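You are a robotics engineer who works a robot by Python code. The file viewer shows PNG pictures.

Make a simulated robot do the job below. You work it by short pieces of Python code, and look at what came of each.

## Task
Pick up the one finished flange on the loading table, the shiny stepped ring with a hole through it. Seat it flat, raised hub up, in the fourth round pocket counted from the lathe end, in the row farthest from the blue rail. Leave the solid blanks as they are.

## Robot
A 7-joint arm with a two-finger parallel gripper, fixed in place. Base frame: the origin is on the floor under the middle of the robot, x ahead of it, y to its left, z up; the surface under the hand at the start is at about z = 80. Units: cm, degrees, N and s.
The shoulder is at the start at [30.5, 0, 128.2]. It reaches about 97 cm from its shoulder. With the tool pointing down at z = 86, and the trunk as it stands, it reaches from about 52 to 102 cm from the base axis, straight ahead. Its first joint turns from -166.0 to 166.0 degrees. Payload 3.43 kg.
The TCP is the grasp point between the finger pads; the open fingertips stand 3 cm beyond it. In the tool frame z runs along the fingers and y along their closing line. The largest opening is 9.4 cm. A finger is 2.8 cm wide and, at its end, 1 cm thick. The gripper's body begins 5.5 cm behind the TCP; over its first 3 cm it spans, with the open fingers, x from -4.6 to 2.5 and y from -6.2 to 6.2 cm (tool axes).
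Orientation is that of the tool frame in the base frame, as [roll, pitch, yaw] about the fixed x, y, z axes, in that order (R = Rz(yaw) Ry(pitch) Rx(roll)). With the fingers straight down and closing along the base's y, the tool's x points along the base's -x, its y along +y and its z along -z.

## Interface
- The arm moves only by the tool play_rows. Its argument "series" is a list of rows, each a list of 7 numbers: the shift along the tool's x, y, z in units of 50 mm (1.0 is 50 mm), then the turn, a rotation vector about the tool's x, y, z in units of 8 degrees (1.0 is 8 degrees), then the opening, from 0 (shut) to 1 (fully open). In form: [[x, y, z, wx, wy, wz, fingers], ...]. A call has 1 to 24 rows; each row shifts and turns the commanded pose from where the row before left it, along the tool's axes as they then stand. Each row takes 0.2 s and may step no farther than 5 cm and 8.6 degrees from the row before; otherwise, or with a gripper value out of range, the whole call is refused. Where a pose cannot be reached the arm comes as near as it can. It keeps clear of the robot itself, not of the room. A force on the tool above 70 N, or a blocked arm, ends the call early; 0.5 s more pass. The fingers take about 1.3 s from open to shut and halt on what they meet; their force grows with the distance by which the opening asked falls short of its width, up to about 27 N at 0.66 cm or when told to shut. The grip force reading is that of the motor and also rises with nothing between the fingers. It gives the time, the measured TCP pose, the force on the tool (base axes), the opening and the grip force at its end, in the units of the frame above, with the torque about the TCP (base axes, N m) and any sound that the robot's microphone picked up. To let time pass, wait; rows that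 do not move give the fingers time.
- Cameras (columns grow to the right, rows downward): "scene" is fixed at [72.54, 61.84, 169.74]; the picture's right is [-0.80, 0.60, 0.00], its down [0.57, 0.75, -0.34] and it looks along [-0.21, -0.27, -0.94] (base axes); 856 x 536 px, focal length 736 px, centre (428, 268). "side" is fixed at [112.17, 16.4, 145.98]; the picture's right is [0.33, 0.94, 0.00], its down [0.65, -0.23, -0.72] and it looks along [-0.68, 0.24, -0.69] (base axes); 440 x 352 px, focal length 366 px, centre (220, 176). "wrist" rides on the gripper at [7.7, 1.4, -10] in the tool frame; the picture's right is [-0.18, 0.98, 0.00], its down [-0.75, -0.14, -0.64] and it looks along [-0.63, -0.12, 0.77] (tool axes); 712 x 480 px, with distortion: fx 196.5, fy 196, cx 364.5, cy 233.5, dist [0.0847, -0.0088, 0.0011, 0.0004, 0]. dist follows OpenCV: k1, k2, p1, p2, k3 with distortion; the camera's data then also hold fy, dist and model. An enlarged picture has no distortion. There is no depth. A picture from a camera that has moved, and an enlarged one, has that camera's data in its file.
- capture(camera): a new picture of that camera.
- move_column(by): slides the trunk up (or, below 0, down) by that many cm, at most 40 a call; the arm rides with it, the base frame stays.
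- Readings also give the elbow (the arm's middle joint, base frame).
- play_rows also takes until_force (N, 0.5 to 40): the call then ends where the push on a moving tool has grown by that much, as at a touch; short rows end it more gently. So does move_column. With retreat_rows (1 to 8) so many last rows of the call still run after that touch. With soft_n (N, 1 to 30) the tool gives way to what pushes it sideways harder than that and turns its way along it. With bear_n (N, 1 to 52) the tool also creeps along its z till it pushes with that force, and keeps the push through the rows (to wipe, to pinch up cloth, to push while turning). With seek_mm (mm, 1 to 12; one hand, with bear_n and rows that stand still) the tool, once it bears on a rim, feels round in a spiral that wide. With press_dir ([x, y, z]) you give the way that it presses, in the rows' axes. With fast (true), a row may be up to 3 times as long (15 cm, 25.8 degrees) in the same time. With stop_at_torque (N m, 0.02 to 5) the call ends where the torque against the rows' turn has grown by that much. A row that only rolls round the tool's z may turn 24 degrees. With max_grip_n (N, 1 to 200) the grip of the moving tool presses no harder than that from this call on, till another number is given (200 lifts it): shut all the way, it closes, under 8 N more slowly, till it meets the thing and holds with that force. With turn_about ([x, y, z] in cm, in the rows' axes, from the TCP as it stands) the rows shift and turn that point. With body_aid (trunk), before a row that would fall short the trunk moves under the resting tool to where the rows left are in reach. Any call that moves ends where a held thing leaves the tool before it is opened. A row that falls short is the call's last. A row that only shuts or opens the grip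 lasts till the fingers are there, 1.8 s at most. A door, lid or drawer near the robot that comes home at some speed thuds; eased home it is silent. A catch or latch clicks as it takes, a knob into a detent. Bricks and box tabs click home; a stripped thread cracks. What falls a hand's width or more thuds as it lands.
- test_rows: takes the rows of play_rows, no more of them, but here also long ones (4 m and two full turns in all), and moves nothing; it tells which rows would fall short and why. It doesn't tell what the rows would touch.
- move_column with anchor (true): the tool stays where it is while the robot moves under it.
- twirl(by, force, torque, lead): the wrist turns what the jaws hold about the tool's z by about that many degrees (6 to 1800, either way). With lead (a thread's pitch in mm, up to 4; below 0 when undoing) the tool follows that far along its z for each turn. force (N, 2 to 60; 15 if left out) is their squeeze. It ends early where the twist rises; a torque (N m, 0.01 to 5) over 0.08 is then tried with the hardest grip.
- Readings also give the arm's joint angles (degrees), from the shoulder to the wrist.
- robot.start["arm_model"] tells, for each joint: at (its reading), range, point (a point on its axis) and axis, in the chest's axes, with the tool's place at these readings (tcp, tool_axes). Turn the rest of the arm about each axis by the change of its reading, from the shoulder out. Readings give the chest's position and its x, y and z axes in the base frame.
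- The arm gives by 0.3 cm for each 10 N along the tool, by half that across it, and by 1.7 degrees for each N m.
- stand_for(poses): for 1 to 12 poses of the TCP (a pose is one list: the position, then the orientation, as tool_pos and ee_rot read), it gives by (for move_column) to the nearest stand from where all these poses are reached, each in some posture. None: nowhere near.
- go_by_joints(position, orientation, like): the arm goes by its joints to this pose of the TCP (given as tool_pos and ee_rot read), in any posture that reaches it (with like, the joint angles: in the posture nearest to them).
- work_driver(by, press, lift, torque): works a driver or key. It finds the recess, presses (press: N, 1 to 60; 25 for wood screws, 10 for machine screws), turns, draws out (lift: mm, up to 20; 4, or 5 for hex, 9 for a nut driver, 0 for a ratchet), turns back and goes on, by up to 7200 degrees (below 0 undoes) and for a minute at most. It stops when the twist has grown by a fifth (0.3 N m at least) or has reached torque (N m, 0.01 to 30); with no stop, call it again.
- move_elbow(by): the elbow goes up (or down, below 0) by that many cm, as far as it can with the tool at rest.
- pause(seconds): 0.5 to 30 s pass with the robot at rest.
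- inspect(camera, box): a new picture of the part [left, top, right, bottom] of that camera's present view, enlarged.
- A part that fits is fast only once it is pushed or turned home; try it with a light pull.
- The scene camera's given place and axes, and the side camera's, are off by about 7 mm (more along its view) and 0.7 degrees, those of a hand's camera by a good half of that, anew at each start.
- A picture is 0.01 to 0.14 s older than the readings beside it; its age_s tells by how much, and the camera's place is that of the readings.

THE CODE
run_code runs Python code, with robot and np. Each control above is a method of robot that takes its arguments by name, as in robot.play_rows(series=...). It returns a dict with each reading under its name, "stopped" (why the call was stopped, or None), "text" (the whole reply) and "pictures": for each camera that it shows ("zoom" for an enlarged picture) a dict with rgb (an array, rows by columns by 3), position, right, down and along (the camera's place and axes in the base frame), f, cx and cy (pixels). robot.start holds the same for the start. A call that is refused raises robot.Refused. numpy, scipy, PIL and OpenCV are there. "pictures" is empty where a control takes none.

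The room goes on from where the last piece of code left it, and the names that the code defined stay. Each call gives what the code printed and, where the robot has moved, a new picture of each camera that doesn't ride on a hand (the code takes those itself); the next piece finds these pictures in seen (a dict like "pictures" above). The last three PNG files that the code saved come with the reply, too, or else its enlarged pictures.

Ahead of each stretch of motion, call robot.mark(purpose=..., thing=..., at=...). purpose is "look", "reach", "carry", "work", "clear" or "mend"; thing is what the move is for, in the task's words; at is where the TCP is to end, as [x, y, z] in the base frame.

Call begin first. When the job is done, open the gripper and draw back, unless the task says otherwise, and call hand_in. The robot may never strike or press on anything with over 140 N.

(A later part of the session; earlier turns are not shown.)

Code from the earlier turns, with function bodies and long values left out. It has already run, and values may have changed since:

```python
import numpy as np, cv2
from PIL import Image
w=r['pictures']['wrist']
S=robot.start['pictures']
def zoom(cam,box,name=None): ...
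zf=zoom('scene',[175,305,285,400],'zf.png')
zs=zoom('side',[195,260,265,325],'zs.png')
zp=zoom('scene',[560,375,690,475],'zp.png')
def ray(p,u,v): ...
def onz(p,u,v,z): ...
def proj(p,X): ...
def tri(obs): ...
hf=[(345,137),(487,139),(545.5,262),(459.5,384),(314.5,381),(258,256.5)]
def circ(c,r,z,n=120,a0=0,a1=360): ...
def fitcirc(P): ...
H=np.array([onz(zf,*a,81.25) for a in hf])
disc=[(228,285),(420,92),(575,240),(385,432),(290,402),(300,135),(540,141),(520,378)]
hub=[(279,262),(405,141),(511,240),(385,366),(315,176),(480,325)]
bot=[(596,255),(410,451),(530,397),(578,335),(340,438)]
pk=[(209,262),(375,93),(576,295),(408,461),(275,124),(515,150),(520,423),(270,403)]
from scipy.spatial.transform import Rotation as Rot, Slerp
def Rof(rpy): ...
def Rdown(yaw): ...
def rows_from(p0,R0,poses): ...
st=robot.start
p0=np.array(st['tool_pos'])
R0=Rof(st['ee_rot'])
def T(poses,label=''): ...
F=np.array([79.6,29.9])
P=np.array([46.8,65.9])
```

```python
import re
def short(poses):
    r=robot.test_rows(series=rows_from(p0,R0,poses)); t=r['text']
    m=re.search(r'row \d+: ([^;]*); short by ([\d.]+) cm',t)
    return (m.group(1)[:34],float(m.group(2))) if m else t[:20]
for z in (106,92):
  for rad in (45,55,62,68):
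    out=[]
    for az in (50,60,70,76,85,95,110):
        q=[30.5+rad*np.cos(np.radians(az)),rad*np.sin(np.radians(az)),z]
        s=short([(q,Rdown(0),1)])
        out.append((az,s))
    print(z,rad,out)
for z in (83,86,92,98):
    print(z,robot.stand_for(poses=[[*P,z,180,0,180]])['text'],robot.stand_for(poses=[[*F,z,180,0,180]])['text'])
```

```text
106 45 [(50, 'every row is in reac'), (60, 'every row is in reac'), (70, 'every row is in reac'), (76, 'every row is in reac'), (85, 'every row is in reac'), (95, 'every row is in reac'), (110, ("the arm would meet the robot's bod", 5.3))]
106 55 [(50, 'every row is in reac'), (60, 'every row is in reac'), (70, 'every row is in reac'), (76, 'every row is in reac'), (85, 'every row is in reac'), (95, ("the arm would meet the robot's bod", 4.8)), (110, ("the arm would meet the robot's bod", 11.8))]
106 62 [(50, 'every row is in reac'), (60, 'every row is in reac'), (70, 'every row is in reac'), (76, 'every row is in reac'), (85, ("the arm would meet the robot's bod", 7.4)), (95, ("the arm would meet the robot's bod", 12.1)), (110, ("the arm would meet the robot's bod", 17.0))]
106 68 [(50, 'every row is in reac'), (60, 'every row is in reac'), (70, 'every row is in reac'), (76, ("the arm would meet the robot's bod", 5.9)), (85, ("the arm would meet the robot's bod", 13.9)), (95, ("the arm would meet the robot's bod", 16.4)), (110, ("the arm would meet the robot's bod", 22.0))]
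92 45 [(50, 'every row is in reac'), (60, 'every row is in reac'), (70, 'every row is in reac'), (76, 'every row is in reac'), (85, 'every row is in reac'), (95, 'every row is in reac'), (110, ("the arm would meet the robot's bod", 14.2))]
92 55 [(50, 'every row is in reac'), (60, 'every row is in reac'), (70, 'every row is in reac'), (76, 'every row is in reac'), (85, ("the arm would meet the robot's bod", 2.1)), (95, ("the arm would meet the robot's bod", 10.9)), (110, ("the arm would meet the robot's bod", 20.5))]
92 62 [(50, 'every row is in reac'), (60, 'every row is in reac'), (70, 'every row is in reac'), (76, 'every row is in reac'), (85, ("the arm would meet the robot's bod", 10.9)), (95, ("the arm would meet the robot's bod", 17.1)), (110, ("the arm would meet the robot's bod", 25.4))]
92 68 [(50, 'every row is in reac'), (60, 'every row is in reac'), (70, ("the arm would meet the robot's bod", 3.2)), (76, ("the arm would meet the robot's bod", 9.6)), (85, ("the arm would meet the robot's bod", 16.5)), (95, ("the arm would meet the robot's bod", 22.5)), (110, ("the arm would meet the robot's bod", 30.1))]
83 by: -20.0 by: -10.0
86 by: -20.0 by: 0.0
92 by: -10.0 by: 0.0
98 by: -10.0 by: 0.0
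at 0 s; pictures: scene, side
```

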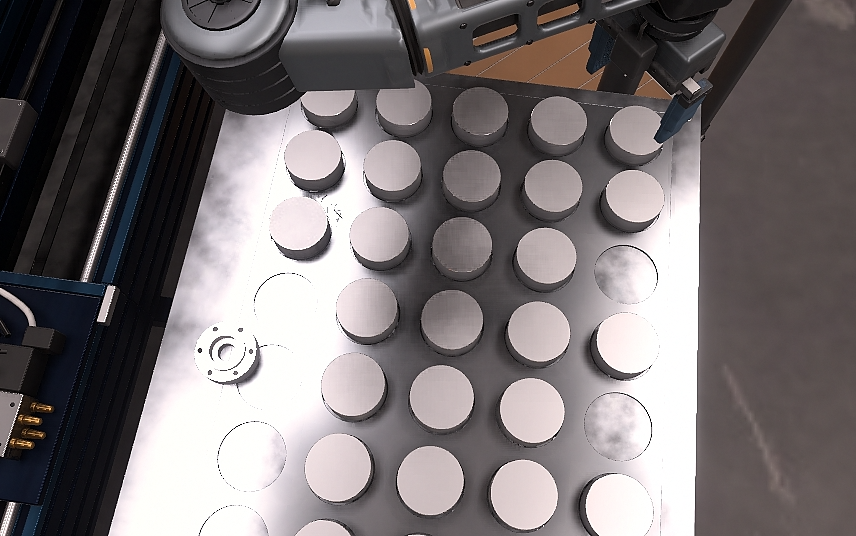

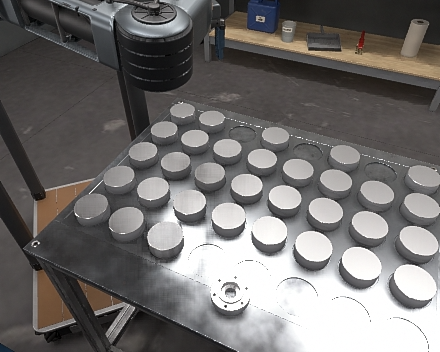

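```python
M=robot.start['arm_model']
q0=np.array(M['at']);PT=np.array(M['point']);AX=np.array(M['axis']);RG=np.array(M['range'])
C0=np.array(st['chest position']);CA=np.array(st['chest axes'])
def fk(q,dz=0):
    R=np.eye(3);t=np.zeros(3);pts=[];axs=[]
    for i in range(7):
        pts.append(R@PT[i]+t);axs.append(R@AX[i])
        Ri=Rot.from_rotvec(AX[i]/np.linalg.norm(AX[i])*np.radians(q[i]-q0[i])).as_matrix()
        t=R@(PT[i]-Ri@PT[i])+t;R=R@Ri
    tcp=R@np.array(M['tcp'])+t
    Rt=R@np.array(M['tool_axes']).T
    B=CA.T;o=C0+[0,0,dz]
    return B@tcp+o,B@Rt,np.array(pts)@B.T+o,np.array(axs)@B.T
def ikstep(q,p,R,dz=0,it=20):
    q=q.copy()
    for _ in range(it):
        t,Rt,pts,axs=fk(q,dz)
        e=np.r_[p-t,30*Rot.from_matrix(R.as_matrix()@Rt.T).as_rotvec()]
        if np.linalg.norm(e)<1e-3:break
        J=np.vstack([np.cross(axs,t-pts).T,30*axs.T])
        q+=np.degrees(J.T@np.linalg.solve(J@J.T+1*np.eye(6),e))
    return q
def follow(q,a,b,R,dz=0):
    for s in np.linspace(0,1,25)[1:]: q=ikstep(q,a+(b-a)*s,R,dz)
    return q
print(fk(q0)[0])
data=[(106,45,110,5.3),(106,55,95,4.8),(106,55,110,11.8),(106,62,85,7.4),(106,68,76,5.9),(106,68,110,22),(92,45,110,14.2),(92,55,85,2.1),(92,55,110,20.5),(92,62,85,10.9),(92,68,70,3.2),(92,68,76,9.6)]
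for z,rad,az,s in data:
    b=np.array([30.5+rad*np.cos(np.radians(az)),rad*np.sin(np.radians(az)),z]);d=(b-p0)/np.linalg.norm(b-p0)
    q=follow(q0,p0,b-d*s,Rdown(0));f=fk(q)
    print(z,rad,az,q.round(0),f[2][3].round(0),f[0].round(0))
print('posts')
for z in (15,20,25,30): print(z,onz(w,180,45,z).round(0),onz(S['side'],40,195,z).round(0),onz(S['side'],35,265,z).round(0),onz(S['scene'],705,135,z).round(0))
z1=zoom('side',[0,0,240,192],'a.png')
Image.fromarray(z1['rgb']).resize((1100,880),Image.LANCZOS).save('a.png')
```

```text
[ 30.172232  40.14864  106.640634]
106 45 110 [-47.  82. -87. 124. -95.  96.  -9.] [ 55.  32. 123.] [ 20.  42. 106.]
106 55 95 [-43.  83. -87. 110. -95.  95. -27.] [ 57.  30. 124.] [ 27.  50. 106.]
106 55 110 [-47.  83. -87. 117. -95.  96. -16.] [ 55.  32. 123.] [ 22.  46. 106.]
106 62 85 [-40.  84. -87. 101. -95.  95. -40.] [ 59.  29. 124.] [ 34.  55. 106.]
106 68 76 [-39.  85. -86.  82. -95.  93. -59.] [ 59.  29. 125.] [ 44.  61. 106.]
106 68 110 [-48.  83. -87. 113. -95.  96. -20.] [ 55.  32. 124.] [ 23.  48. 106.]
92 45 110 [ -39.   79.  -93.  126. -101.   94.  -15.] [ 59.  28. 120.] [ 25.  41. 102.]
92 55 85 [ -38.   75.  -97.   99. -106.   86.  -42.] [ 59.  27. 117.] [35. 53. 93.]
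92 55 110 [-39.  80. -91. 123. -98.  95. -18.] [ 59.  28. 121.] [ 26.  43. 103.]
92 62 85 [ -38.   78.  -93.  102. -102.   89.  -39.] [ 59.  27. 120.] [34. 53. 98.]
92 68 70 [ -38.   77.  -93.   70. -101.   83.  -72.] [ 59.  27. 119.] [52. 62. 93.]
92 68 76 [ -38.   78.  -93.   86. -102.   87.  -55.] [ 59.  27. 120.] [42. 59. 96.]
posts
15 [  9. -22.  15.] [-33. -26.  15.] [  9. -28.  15.] [-34.  30.  15.]
20 [  9. -19.  20.] [-27. -24.  20.] [ 13. -26.  20.] [-31.  31.  20.]
25 [ 10. -16.  25.] [-21. -23.  25.] [ 16. -24.  25.] [-28.  32.  25.]
30 [ 11. -13.  30.] [-16. -21.  30.] [ 20. -23.  30.] [-24.  33.  30.]
a.png {'position': array([112.17,  16.4 , 145.98]), 'right': array([0.3345, 0.9424, 0.    ]), 'down': array([ 0.6546, -0.2324, -0.7194]), 'along': array([-0.6779,  0.2406, -0.6946]), 'f': 670.3, 'cx': 403.3, 'cy': 322.7, 'age_s': 0.059, 'rgb': (352, 440, 3)}
at 0 s; pictures: a.png
```

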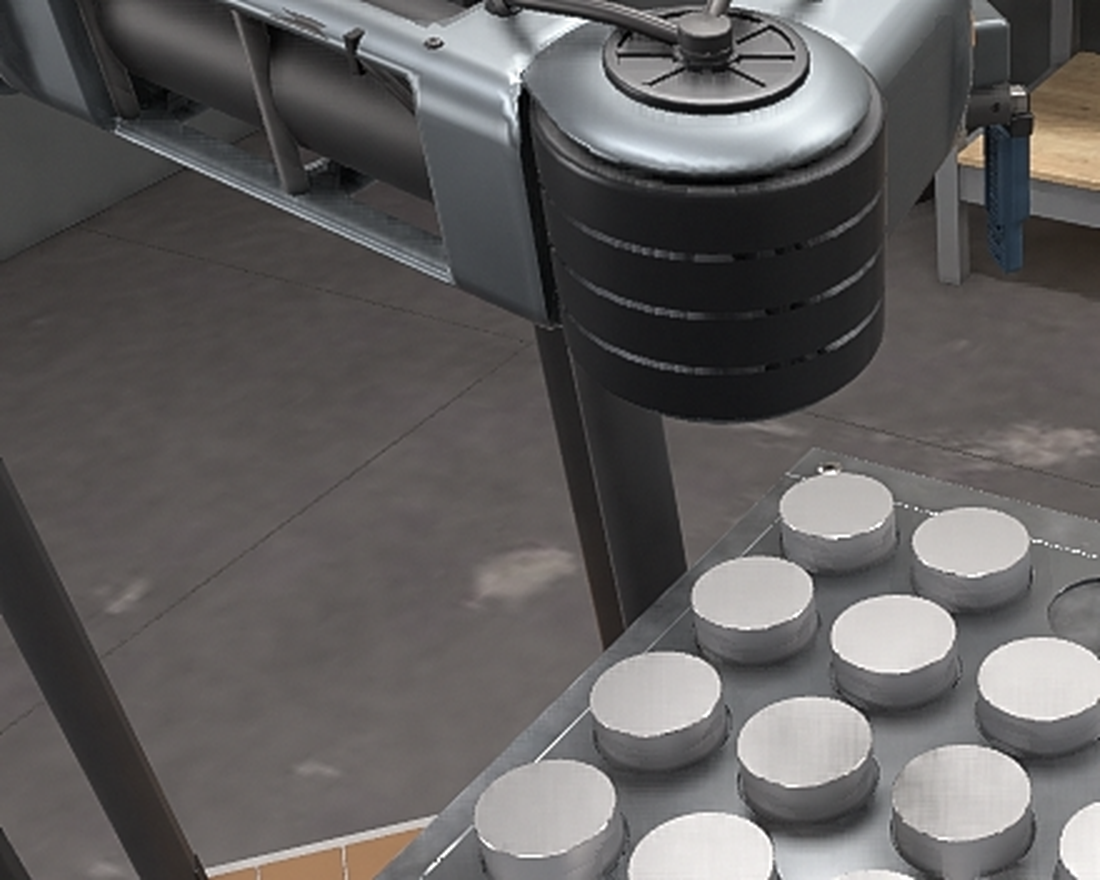

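```python
SH=fk(q0)[2][1]
print(SH)
def armpose(az,el,rad=74.5):
    d=np.array([np.cos(np.radians(az))*np.cos(np.radians(el)),np.sin(np.radians(az))*np.cos(np.radians(el)),np.sin(np.radians(el))])
    return SH+d*rad+[0,0,-20.5]
for el in (15,0,-10,-20,-35,-50,-65):
    for sgn in (1,-1):
        azs=[20*sgn+sgn*4*i for i in range(21)]
        poses=[([85,10,100],Rdown(0),1)]+[(armpose(a,el),Rdown(a),1) for a in azs]
        try:
            t=robot.test_rows(series=rows_from(p0,R0,poses))['text']
        except robot.Refused as e: print(e);continue
        m=re.search(r'\(row (\d+): ([^;]*);',t)
        print(el,sgn,(azs[int(m.group(1))-2],m.group(2),t[:t.find('(')]) if m else t)
```

```text
[3.05101690e+01 5.01300000e-02 1.28170351e+02]
15 1 (100, "the arm would meet the robot's body", 'would fall short: row 1, 2, 3, 4, 5, 6, 7, 8, 9, 10, 12, 15, 16, 17, 18, 19, 20, 21, 22 ')
15 -1 (-100, "the arm would meet the robot's body", 'would fall short: row 1, 2, 3, 4, 5, 6, 7, 8, 9, 10, 11, 12, 13, 14, 15, 16, 17, 18, 19, 20, 21, 22 ')
0 1 (100, "the arm would meet the robot's body", 'would fall short: row 1, 2, 3, 4, 12, 13, 14, 15, 16, 17, 18, 19, 20, 21, 22 ')
0 -1 (-100, "the arm would meet the robot's body", 'would fall short: row 1, 2, 3, 4, 5, 6, 7, 8, 9, 10, 11, 12, 13, 14, 15, 16, 17, 18, 19, 20, 21, 22 ')
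-10 1 (100, "the arm would meet the robot's body", 'would fall short: row 1, 2, 12, 13, 14, 15, 16, 17, 18, 19, 20, 21, 22 ')
-10 -1 (-100, "the arm would meet the robot's body", 'would fall short: row 1, 2, 3, 4, 5, 6, 7, 8, 9, 10, 11, 12, 13, 14, 15, 16, 17, 18, 19, 20, 21, 22 ')
-20 1 (100, "the arm would meet the robot's body", 'would fall short: row 1, 2, 11, 12, 13, 14, 15, 16, 17, 18, 19, 20, 21, 22 ')
-20 -1 (-100, "the arm would meet the robot's body", 'would fall short: row 1, 2, 3, 4, 5, 6, 7, 8, 9, 10, 11, 12, 13, 14, 15, 16, 17, 18, 19, 20, 21, 22 ')
-35 1 (100, "the arm would meet the robot's body", 'would fall short: row 1, 2 ')
-35 -1 (-100, "the arm would meet the robot's body", 'would fall short: row 1, 2, 3, 4, 5, 6, 7, 8, 9, 10, 11, 12, 13, 14, 15, 16, 17, 18, 19, 20, 21, 22 ')
-50 1 (100, "the arm would meet the robot's body", 'would fall short: row 1, 2 ')
-50 -1 (-100, "the arm would meet the robot's body", 'would fall short: row 1, 2 ')
-65 1 (100, "the arm would meet the robot's body", 'would fall short: row 1, 2 ')
-65 -1 (-100, "the arm would meet the robot's body", 'would fall short: row 1, 2 ')
at 0 s; pictures: scene, side
```

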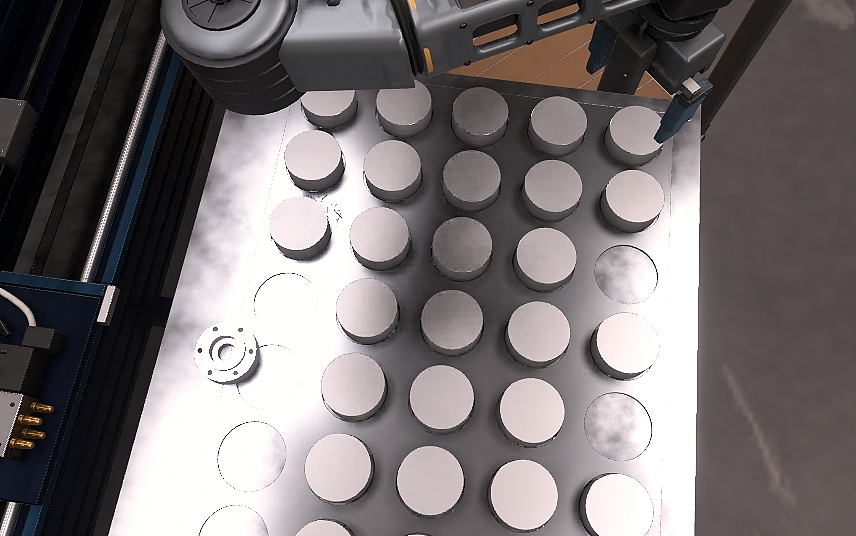

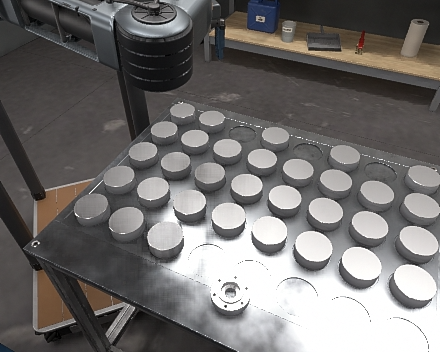

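```python
for j4 in (2,5,10,15,20,30):
    q=q0.copy();q[3]=j4;f=fk(q);print(j4,np.linalg.norm(f[2][5]-f[2][1]).round(2),end='; ')
print()
for rad in (74.5,75.8):
  for az in (55,65,76,90):
    els=np.arange(-40,-19,1.0)
    poses=[(armpose(45,-40,66),Rdown(0),1),(armpose(az,-45,rad),Rdown(az),1)]+[(armpose(az,e,rad),Rdown(az),1) for e in els]
    t=robot.test_rows(series=rows_from(p0,R0,poses))['text']
    m=re.search(r'\(row (\d+): ([^;]*);',t)
    print(rad,az,(els[int(m.group(1))-3],m.group(2),t[:t.find('(')]) if m else t)
```

```text
2 76.13; 5 76.27; 10 76.4; 15 76.38; 20 76.21; 30 75.45; 
74.5 55 every row is in reach
74.5 65 (np.float64(-27.0), "the arm would meet the robot's body", 'would fall short: row 16, 20, 21, 22, 23 ')
74.5 76 (np.float64(-30.0), "the arm would meet the robot's body", 'would fall short: row 13, 18, 19, 20, 21, 22, 23 ')
74.5 90 (np.float64(-33.0), "the arm would meet the robot's body", 'would fall short: row 10, 16, 19, 20, 21, 22, 23 ')
75.8 55 (np.float64(-29.0), "the arm would meet the robot's body", 'would fall short: row 14, 19, 20, 21, 22, 23 ')
75.8 65 (np.float64(-34.0), "the arm would meet the robot's body", 'would fall short: row 9, 15, 16, 17, 18, 19, 20, 21, 22, 23 ')
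75.8 76 (np.float64(-36.0), "the arm would meet the robot's body", 'would fall short: row 7, 12, 13, 14, 15, 16, 17, 18, 19, 20, 21, 22, 23 ')
75.8 90 (np.float64(-40.0), "the arm would meet the robot's body", 'would fall short: row 3, 11, 13, 14, 15, 16, 17, 18, 19, 20, 21, 22, 23 ')
at 0 s; pictures: scene, side
```

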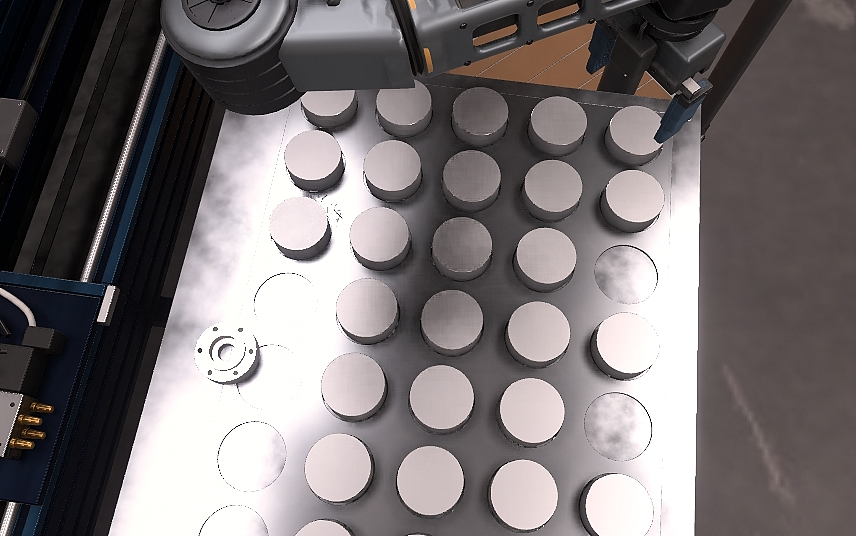

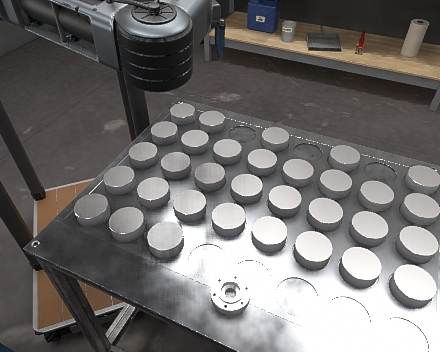

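```python
for rad in (76.0,74,70):
  for az,el in ((76,0),(76,-10),(76,-20),(76,-30),(90,0),(60,-10)):
    p=armpose(az,el,rad)
    t=robot.test_rows(series=rows_from(p0,R0,[(p,Rdown(0),1)]))['text']
    print(rad,az,el,p.round(0),t[t.find('short by'):][:120],'| stand',robot.stand_for(poses=[[*p,180,0,180]])['text'])
def vplane(p,u,v):
    d=ray(p,u,v);return p['position'][:2],d[:2]/np.linalg.norm(d[:2])
a,da=vplane(S['scene'],622,85);b,db=vplane(S['side'],140,115)
s=np.linalg.solve(np.c_[da,-db],b-a);print('post',a+s[0]*da)
```

```text
76.0 76 0 [ 49.  74. 108.] short by 16.2 cm and 0.0 degrees; no clear posture reaches the last pose from here; it does with the tool turned by [30. | stand by: None
76.0 76 -10 [49. 73. 94.] short by 15.9 cm and 0.0 degrees; no clear posture reaches the last pose from here; it does with the tool turned by [30. | stand by: None
76.0 76 -20 [48. 69. 82.] short by 17.3 cm and 0.0 degrees; the last pose is in reach with the trunk moved by -15.0 cm; with body_aid the robot lo | stand by: -20.0
76.0 76 -30 [46. 64. 70.] short by 3.3 cm and 0.0 degrees; the last pose is in reach with the trunk moved by -15.0 cm; with body_aid the robot loo | stand by: -30.0
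76.0 90 0 [ 31.  76. 108.] short by 25.7 cm and 0.0 degrees; another posture of the arm reaches the last pose; with body_aid the robot looks for a  | stand by: None
76.0 60 -10 [68. 65. 94.] short by 3.4 cm and 0.0 degrees; no clear posture reaches the last pose from here; it does with the tool turned by [11.0 | stand by: None
74 76 0 [ 48.  72. 108.] short by 13.9 cm and 0.0 degrees; no clear posture reaches the last pose from here; it does with the tool turned by [15. | stand by: None
74 76 -10 [48. 71. 95.] short by 13.4 cm and 0.0 degrees; the last pose is in reach with the trunk moved by -10.0 cm; with body_aid the robot lo | stand by: None
74 76 -20 [47. 68. 82.] short by 14.2 cm and 0.0 degrees; the last pose is in reach with the trunk moved by -10.0 cm; with body_aid the robot lo | stand by: -20.0
74 76 -30 [46. 62. 71.] short by 1.0 cm and 0.0 degrees; another posture of the arm reaches the last pose; with body_aid the robot looks for a p | stand by: -30.0
74 90 0 [ 31.  74. 108.] short by 21.6 cm and 0.0 degrees; another posture of the arm reaches the last pose; with body_aid the robot looks for a  | stand by: None
74 60 -10 [67. 63. 95.] short by 0.8 cm and 0.0 degrees; the last pose is in reach with the trunk moved by -5.0 cm; with body_aid the robot look | stand by: None
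70 76 0 [ 47.  68. 108.] short by 8.7 cm and 0.0 degrees; another posture of the arm reaches the last pose; with body_aid the robot looks for a p | stand by: 0.0
70 76 -10 [47. 67. 96.] short by 8.3 cm and 0.0 degrees; another posture of the arm reaches the last pose; with body_aid the robot looks for a p | stand by: -10.0
70 76 -20 [46. 64. 84.] short by 9.2 cm and 0.0 degrees; another posture of the arm reaches the last pose; with body_aid the robot looks for a p | stand by: -20.0
70 76 -30 [45. 59. 73.] h | stand by: -30.0
70 90 0 [ 31.  70. 108.] short by 19.8 cm and 0.0 degrees; another posture of the arm reaches the last pose; with body_aid the robot looks for a  | stand by: 0.0
70 60 -10 [65. 60. 96.] h | stand by: -10.0
post [ 4.85281988 25.52627257]
at 0 s; pictures: scene, side
```

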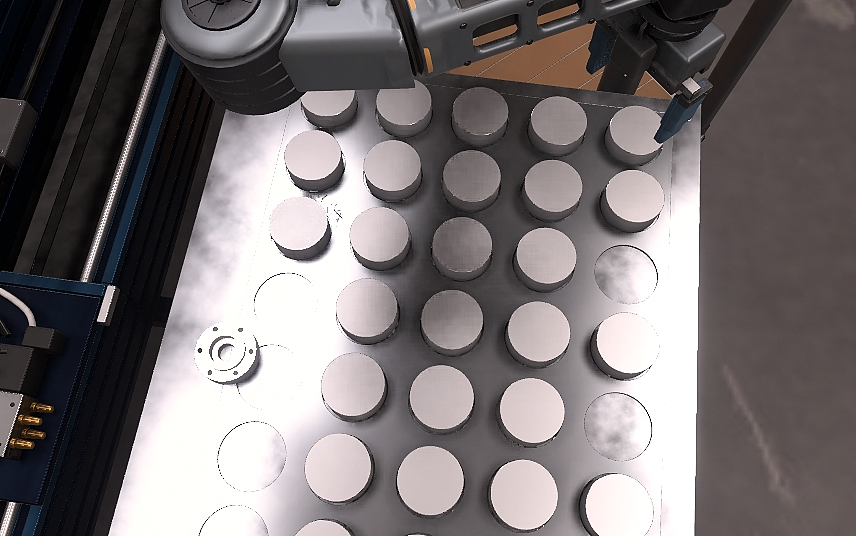

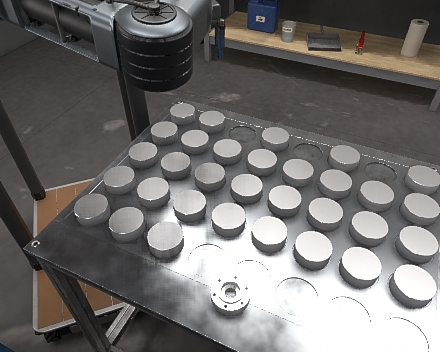

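```python
def Rt(yaw,tilt):
    # yaw about the vertical; tilt about the closing line, fingers pointing toward the camera's side
    return Rdown(yaw)*Rot.from_euler('y',tilt,degrees=True)
print(Rt(-90,20).as_matrix().round(2))
def tcp_for(xy,zg,R,ext=2.2): return np.array([*xy,zg])-R.apply([0,0,ext])
for dz in (0,10,18):
  for yaw in (-60,-75,-90,-105):
    out=[]
    for tilt in (10,14,18,22,26,30,34):
        Ra=Rt(-110,tilt);Rb=Rt(yaw,tilt)
        poses=[(tcp_for(F,90+dz,Ra),Ra,1),(tcp_for(F,81.3+dz,Ra),Ra,1),(tcp_for(F,88+dz,Ra),Ra,1),(tcp_for(P,88+dz,Rb),Rb,1),(tcp_for(P,81+dz,Rb),Rb,1)]
        s=short(poses); out.append((tilt,s[1] if isinstance(s,tuple) else 'ok'))
    print(dz,yaw,out)
z1=zoom('side',[190,10,250,70],'a.png');Image.fromarray(z1['rgb']).resize((1100,880),Image.LANCZOS).save('a.png')
z2=zoom('wrist',[400,150,560,290],'b.png')
z3=zoom('wrist',[200,170,360,310],'c.png')
```

```text
[[-0.    1.    0.  ]
 [ 0.94  0.    0.34]
 [ 0.34  0.   -0.94]]
0 -60 [(10, 2.7), (14, 1.2), (18, 'ok'), (22, 'ok'), (26, 'ok'), (30, 'ok'), (34, 'ok')]
0 -75 [(10, 2.7), (14, 1.2), (18, 'ok'), (22, 'ok'), (26, 'ok'), (30, 'ok'), (34, 'ok')]
0 -90 [(10, 3.0), (14, 1.4), (18, 'ok'), (22, 'ok'), (26, 'ok'), (30, 'ok'), (34, 'ok')]
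0 -105 [(10, 3.5), (14, 2.0), (18, 'ok'), (22, 'ok'), (26, 'ok'), (30, 'ok'), (34, 'ok')]
10 -60 [(10, 1.2), (14, 2.2), (18, 'ok'), (22, 'ok'), (26, 'ok'), (30, 'ok'), (34, 37.9)]
10 -75 [(10, 0.9), (14, 1.2), (18, 'ok'), (22, 'ok'), (26, 'ok'), (30, 'ok'), (34, 37.9)]
10 -90 [(10, 1.7), (14, 0.8), (18, 'ok'), (22, 'ok'), (26, 'ok'), (30, 'ok'), (34, 37.9)]
10 -105 [(10, 2.4), (14, 1.7), (18, 0.6), (22, 'ok'), (26, 'ok'), (30, 'ok'), (34, 37.9)]
18 -60 [(10, 'ok'), (14, 37.4), (18, 40.6), (22, 40.7), (26, 41.9), (30, 40.8), (34, 41.7)]
18 -75 [(10, 'ok'), (14, 37.4), (18, 40.6), (22, 40.7), (26, 41.9), (30, 40.8), (34, 41.7)]
18 -90 [(10, 'ok'), (14, 37.4), (18, 40.6), (22, 40.7), (26, 41.9), (30, 40.8), (34, 41.7)]
18 -105 [(10, 0.6), (14, 37.4), (18, 40.6), (22, 40.7), (26, 41.9), (30, 40.8), (34, 41.7)]
a.png {'position': array([112.17,  16.4 , 145.98]), 'right': array([0.3345, 0.9424, 0.    ]), 'down': array([ 0.6546, -0.2324, -0.7194]), 'along': array([-0.6779,  0.2406, -0.6946]), 'f': 2145.1, 'cx': 220.0, 'cy': 973.9, 'age_s': 0.059, 'rgb': (352, 440, 3)}
b.png {'position': array([ 22.63,  41.55, 116.42]), 'right': array([ 0.1836,  0.983 , -0.0016]), 'down': array([ 0.754 , -0.1397,  0.6419]), 'along': array([ 0.6307, -0.1191, -0.7668]), 'f': 682.8, 'cx': -22.6, 'cy': 286.1, 'age_s': 0.051, 'rgb': (481, 712, 3)}
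c.png {'position': array([ 22.63,  41.55, 116.42]), 'right': array([ 0.1836,  0.983 , -0.0016]), 'down': array([ 0.754 , -0.1397,  0.6419]), 'along': array([ 0.6307, -0.1191, -0.7668]), 'f': 681.0, 'cx': 635.2, 'cy': 218.8, 'age_s': 0.051, 'rgb': (481, 712, 3)}
at 0 s; pictures: scene, side, a.png, b.png, c.png
```

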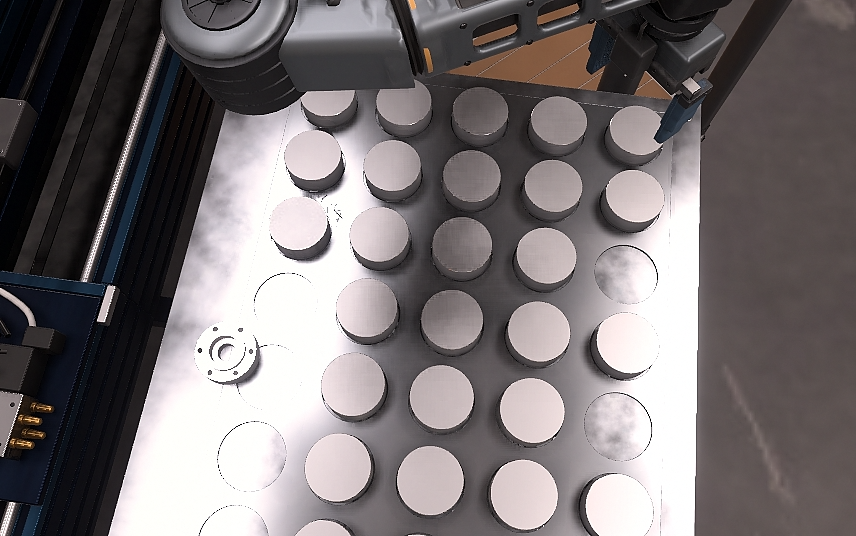

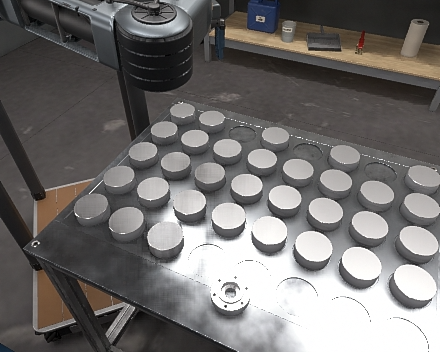

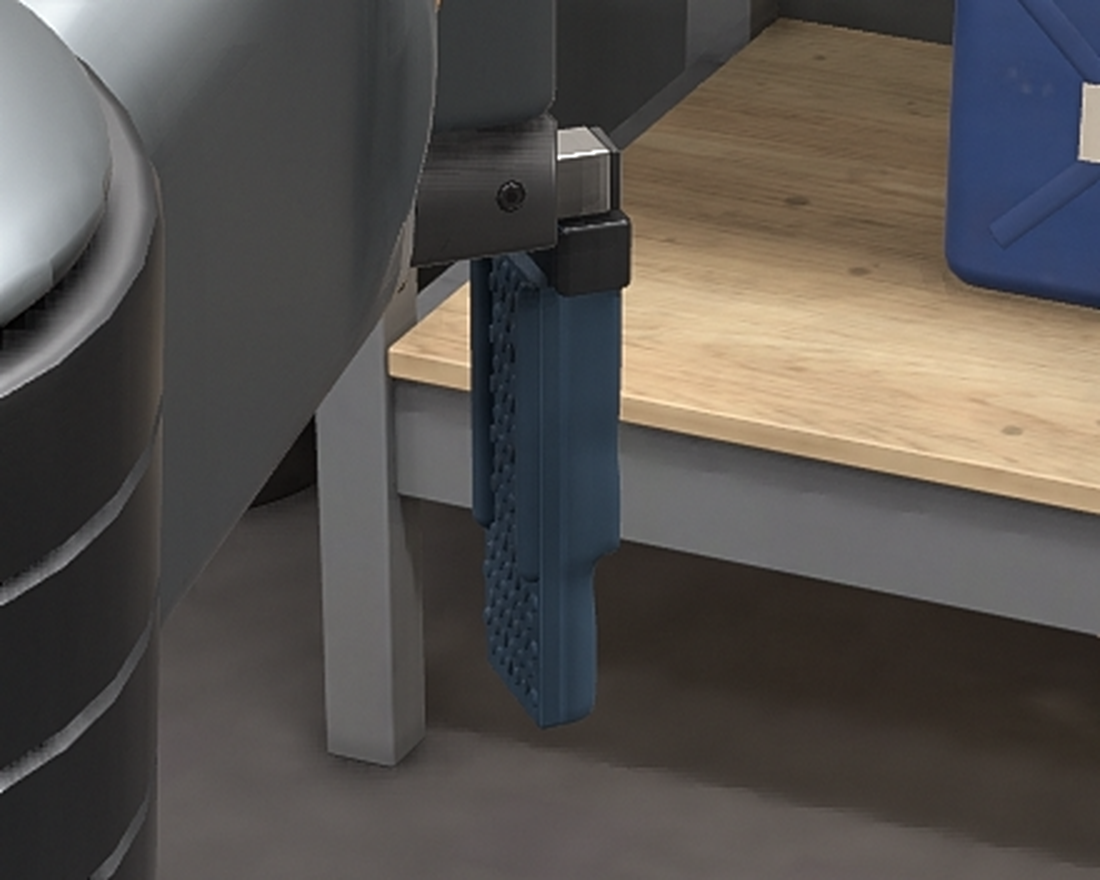

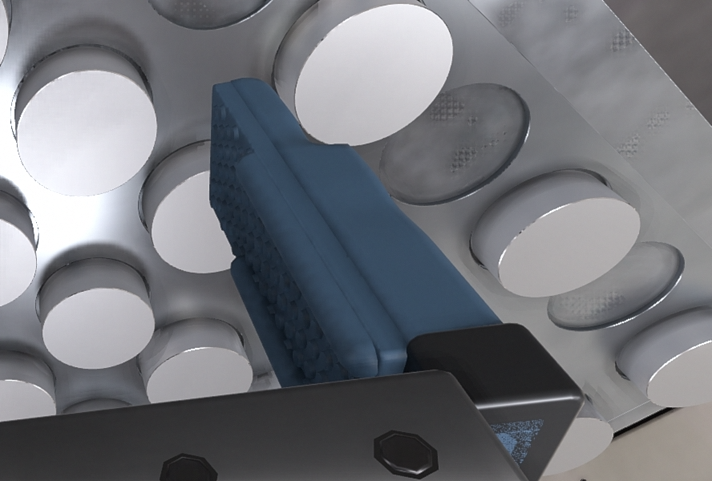

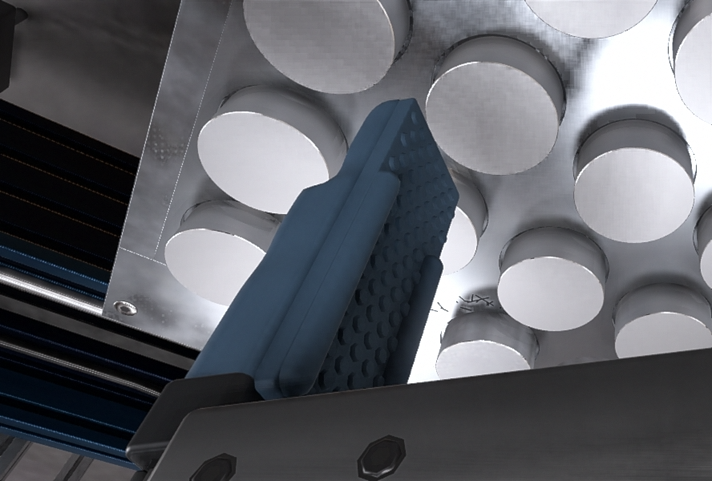

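```python
def ease(s):  # trapezoid speed
    a=0.25;v=1/(1-a)
    return np.where(s<a,v*s*s/(2*a),np.where(s>1-a,1-v*(1-s)**2/(2*a),v*(s-a/2)))
def path(pa,Ra,pb,Rb,n,g,ctrl=None):
    sl=Slerp([0,1],Rot.concatenate([Ra,Rb]));out=[]
    for s in ease(np.arange(1,n+1)/n):
        s=float(min(1,s))
        p=pa+(pb-pa)*s if ctrl is None else (1-s)**2*pa+2*s*(1-s)*np.array(ctrl)+s*s*pb
        out.append((p,sl(s),g))
    return out
def brief(r):
    print({k:r.get(k) for k in ('stopped','t','tool_pos','ee_rot','contact_force','ft_torque','finger_gap','gripper_force','joint angles','elbow','chest position')})
RG_=Rt(-90,20)
hov=tcp_for(F,88.0,RG_)
poses=path(p0,R0,hov,RG_,18,1.0,ctrl=[66,33,102])
rows=rows_from(p0,R0,poses)
print(np.abs(np.linalg.norm(np.array(rows)[:,:3],axis=1)).max()*5,np.linalg.norm(np.array(rows)[:,3:6],axis=1).max()*8)
rest=[(tcp_for(F,81,RG_),RG_,1),(tcp_for(F,88,RG_),RG_,1),(tcp_for(P,88,RG_),RG_,1),(tcp_for(P,80.5,RG_),RG_,1),(tcp_for(P,95,RG_)+[0,-4,0],RG_,1)]
t=robot.test_rows(series=rows_from(p0,R0,poses+rest))['text'];print(t)
q=q0.copy()
for p,R,g in poses:
    q=ikstep(q,p,R)
print(q.round(0),fk(q)[2][3].round(0))
if t.startswith('every'):
    robot.mark(purpose='reach',thing='finished flange',at=[float(x) for x in hov])
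    r1=robot.play_rows(series=rows);brief(r1);print(r1['text'])
    w1=robot.capture(camera='wrist')['pictures']['wrist']
    Image.fromarray(w1['rgb']).resize((1424,960),Image.LANCZOS).save('w1.png')
```

```text
4.769871395173675 6.795932662873566
every row is in reach
[  24.   63.  -90.   95. -111.   73.  -19.] [ 65. -11. 110.]
{'stopped': None, 't': 4.7, 'tool_pos': [79.42, 28.93, 90.38], 'ee_rot': [179.9, -20.0, 90.3], 'contact_force': [0.5, 0.4, 0.7], 'ft_torque': [-0.02, 0.01, 0.0], 'finger_gap': 9.42, 'gripper_force': 0.1, 'joint angles': [23.9, 62.9, -90.2, 96.5, -110.6, 73.7, -19.1], 'elbow': [64.86, -11.11, 109.78], 'chest position': [30.64, 0.1, 128.08]}
t: 4.7
tool_pos: [79.42, 28.93, 90.38]
ee_rot: [179.9, -20.0, 90.3]
contact_force: [0.5, 0.4, 0.7]
ft_torque: [-0.02, 0.01, 0.0]
finger_gap: 9.42
gripper_force: 0.1
joint angles: [23.9, 62.9, -90.2, 96.5, -110.6, 73.7, -19.1]
elbow: [64.86, -11.11, 109.78]
joints allow a turn about the tool's z of: [210.0, -150.0]
trunk travel left (down, up): [-39.7, 9.3]
chest position: [30.64, 0.1, 128.08]
chest axes: [[1.0, 0.0, -0.0016], [0.0, 1.0, -0.0003], [0.0016, 0.0003, 1.0]]
at 5 s; pictures: scene, side, w1.png
```

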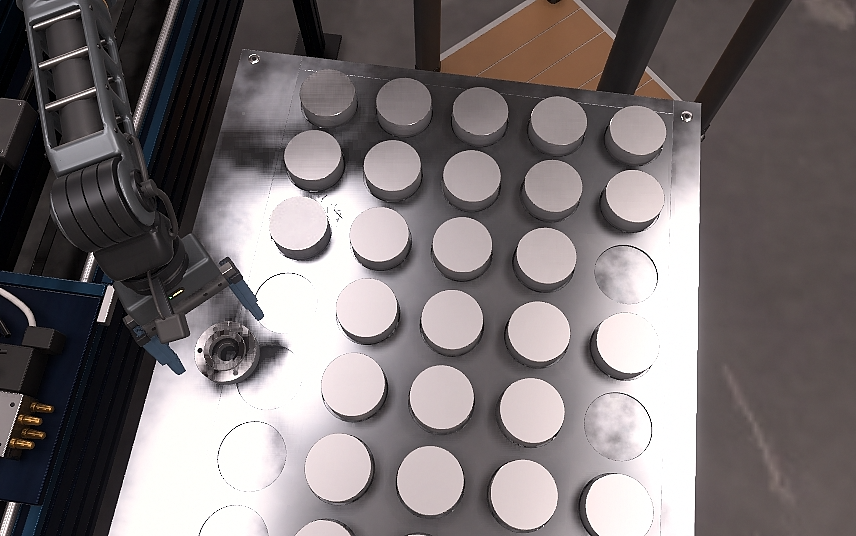

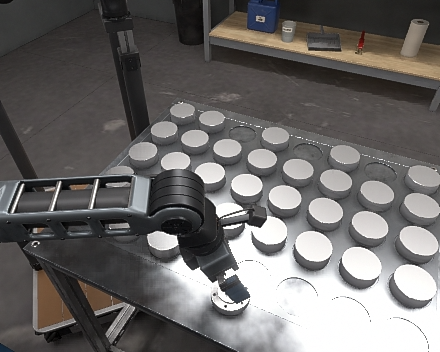

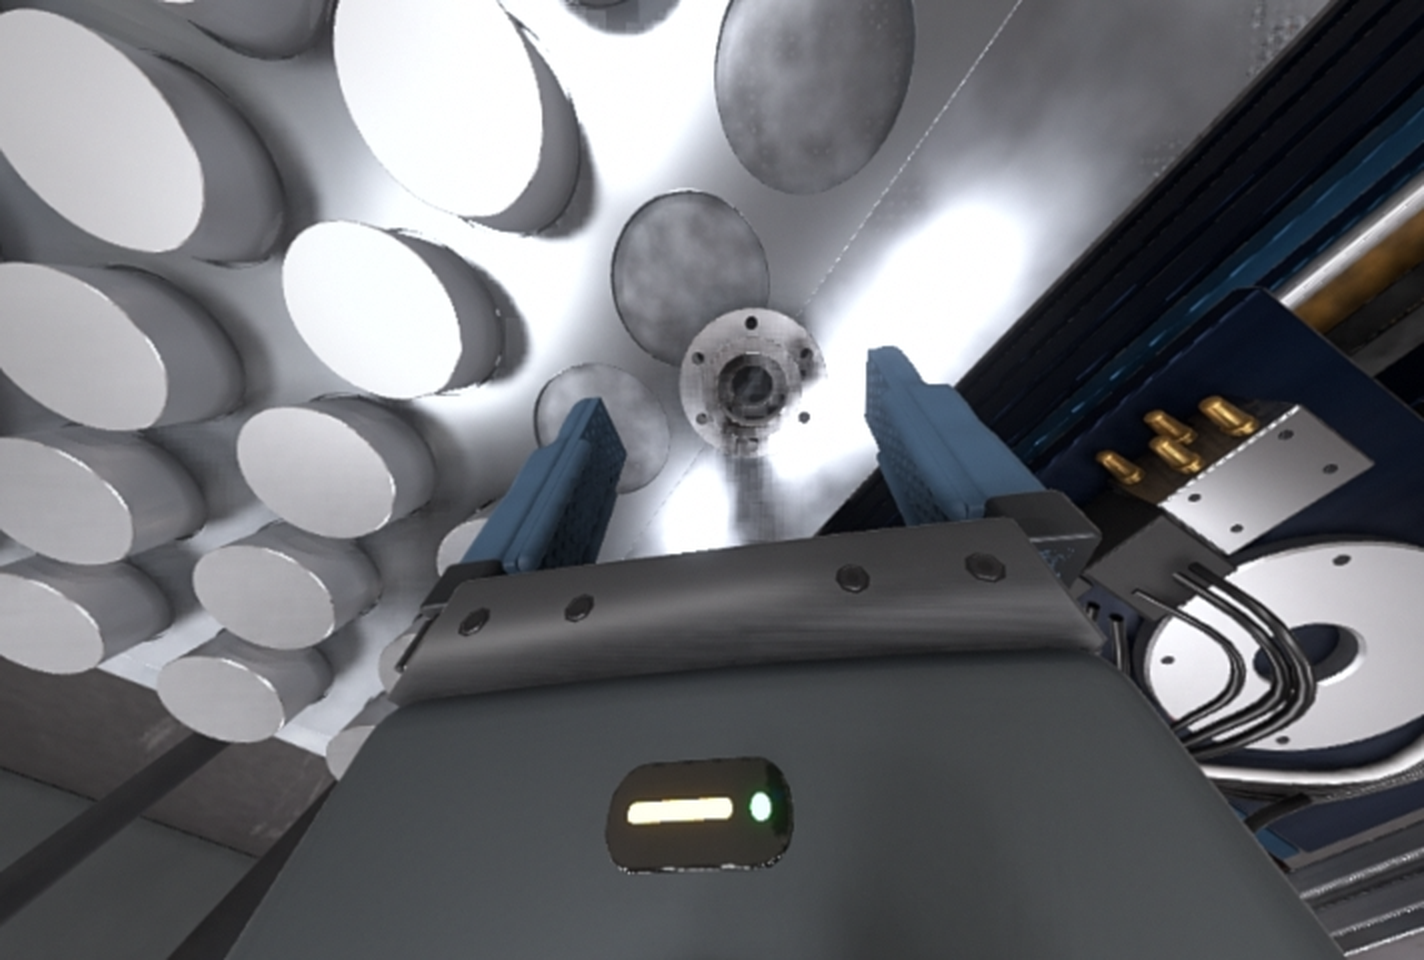

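```python
zw1=zoom('wrist',[280,130,460,250],'a.png');Image.fromarray(zw1['rgb']).resize((1424,962),Image.LANCZOS).save('a.png')
zc1=zoom('scene',[140,290,290,390],'b.png');Image.fromarray(zc1['rgb']).resize((1712,1072),Image.LANCZOS).save('b.png')
zd1=zoom('side',[195,258,270,320],'c.png');Image.fromarray(zd1['rgb']).resize((1320,1056),Image.LANCZOS).save('c.png')
s1=seen
```

```text
a.png {'position': array([ 80.75,  32.85, 102.3 ]), 'right': array([ 0.9836, -0.1691, -0.0633]), 'down': array([-0.1376, -0.9293,  0.3429]), 'along': array([-0.1168, -0.3285, -0.9373]), 'f': 791.3, 'cx': 335.1, 'cy': 411.9, 'age_s': 0.035, 'rgb': (481, 712, 3)}
b.png {'position': array([ 72.54,  61.84, 169.74]), 'right': array([-0.7972,  0.6037,  0.    ]), 'down': array([ 0.5676,  0.7497, -0.3403]), 'along': array([-0.2054, -0.2713, -0.9403]), 'f': 3946.7, 'cx': 1569.7, 'cy': -117.9, 'age_s': 0.104, 'rgb': (536, 856, 3)}
c.png {'position': array([112.17,  16.4 , 145.98]), 'right': array([0.3345, 0.9424, 0.    ]), 'down': array([ 0.6546, -0.2324, -0.7194]), 'along': array([-0.6779,  0.2406, -0.6946]), 'f': 2075.9, 'cx': 149.0, 'cy': -465.5, 'age_s': 0.076, 'rgb': (352, 440, 3)}
at 5 s; pictures: a.png, b.png, c.png
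```

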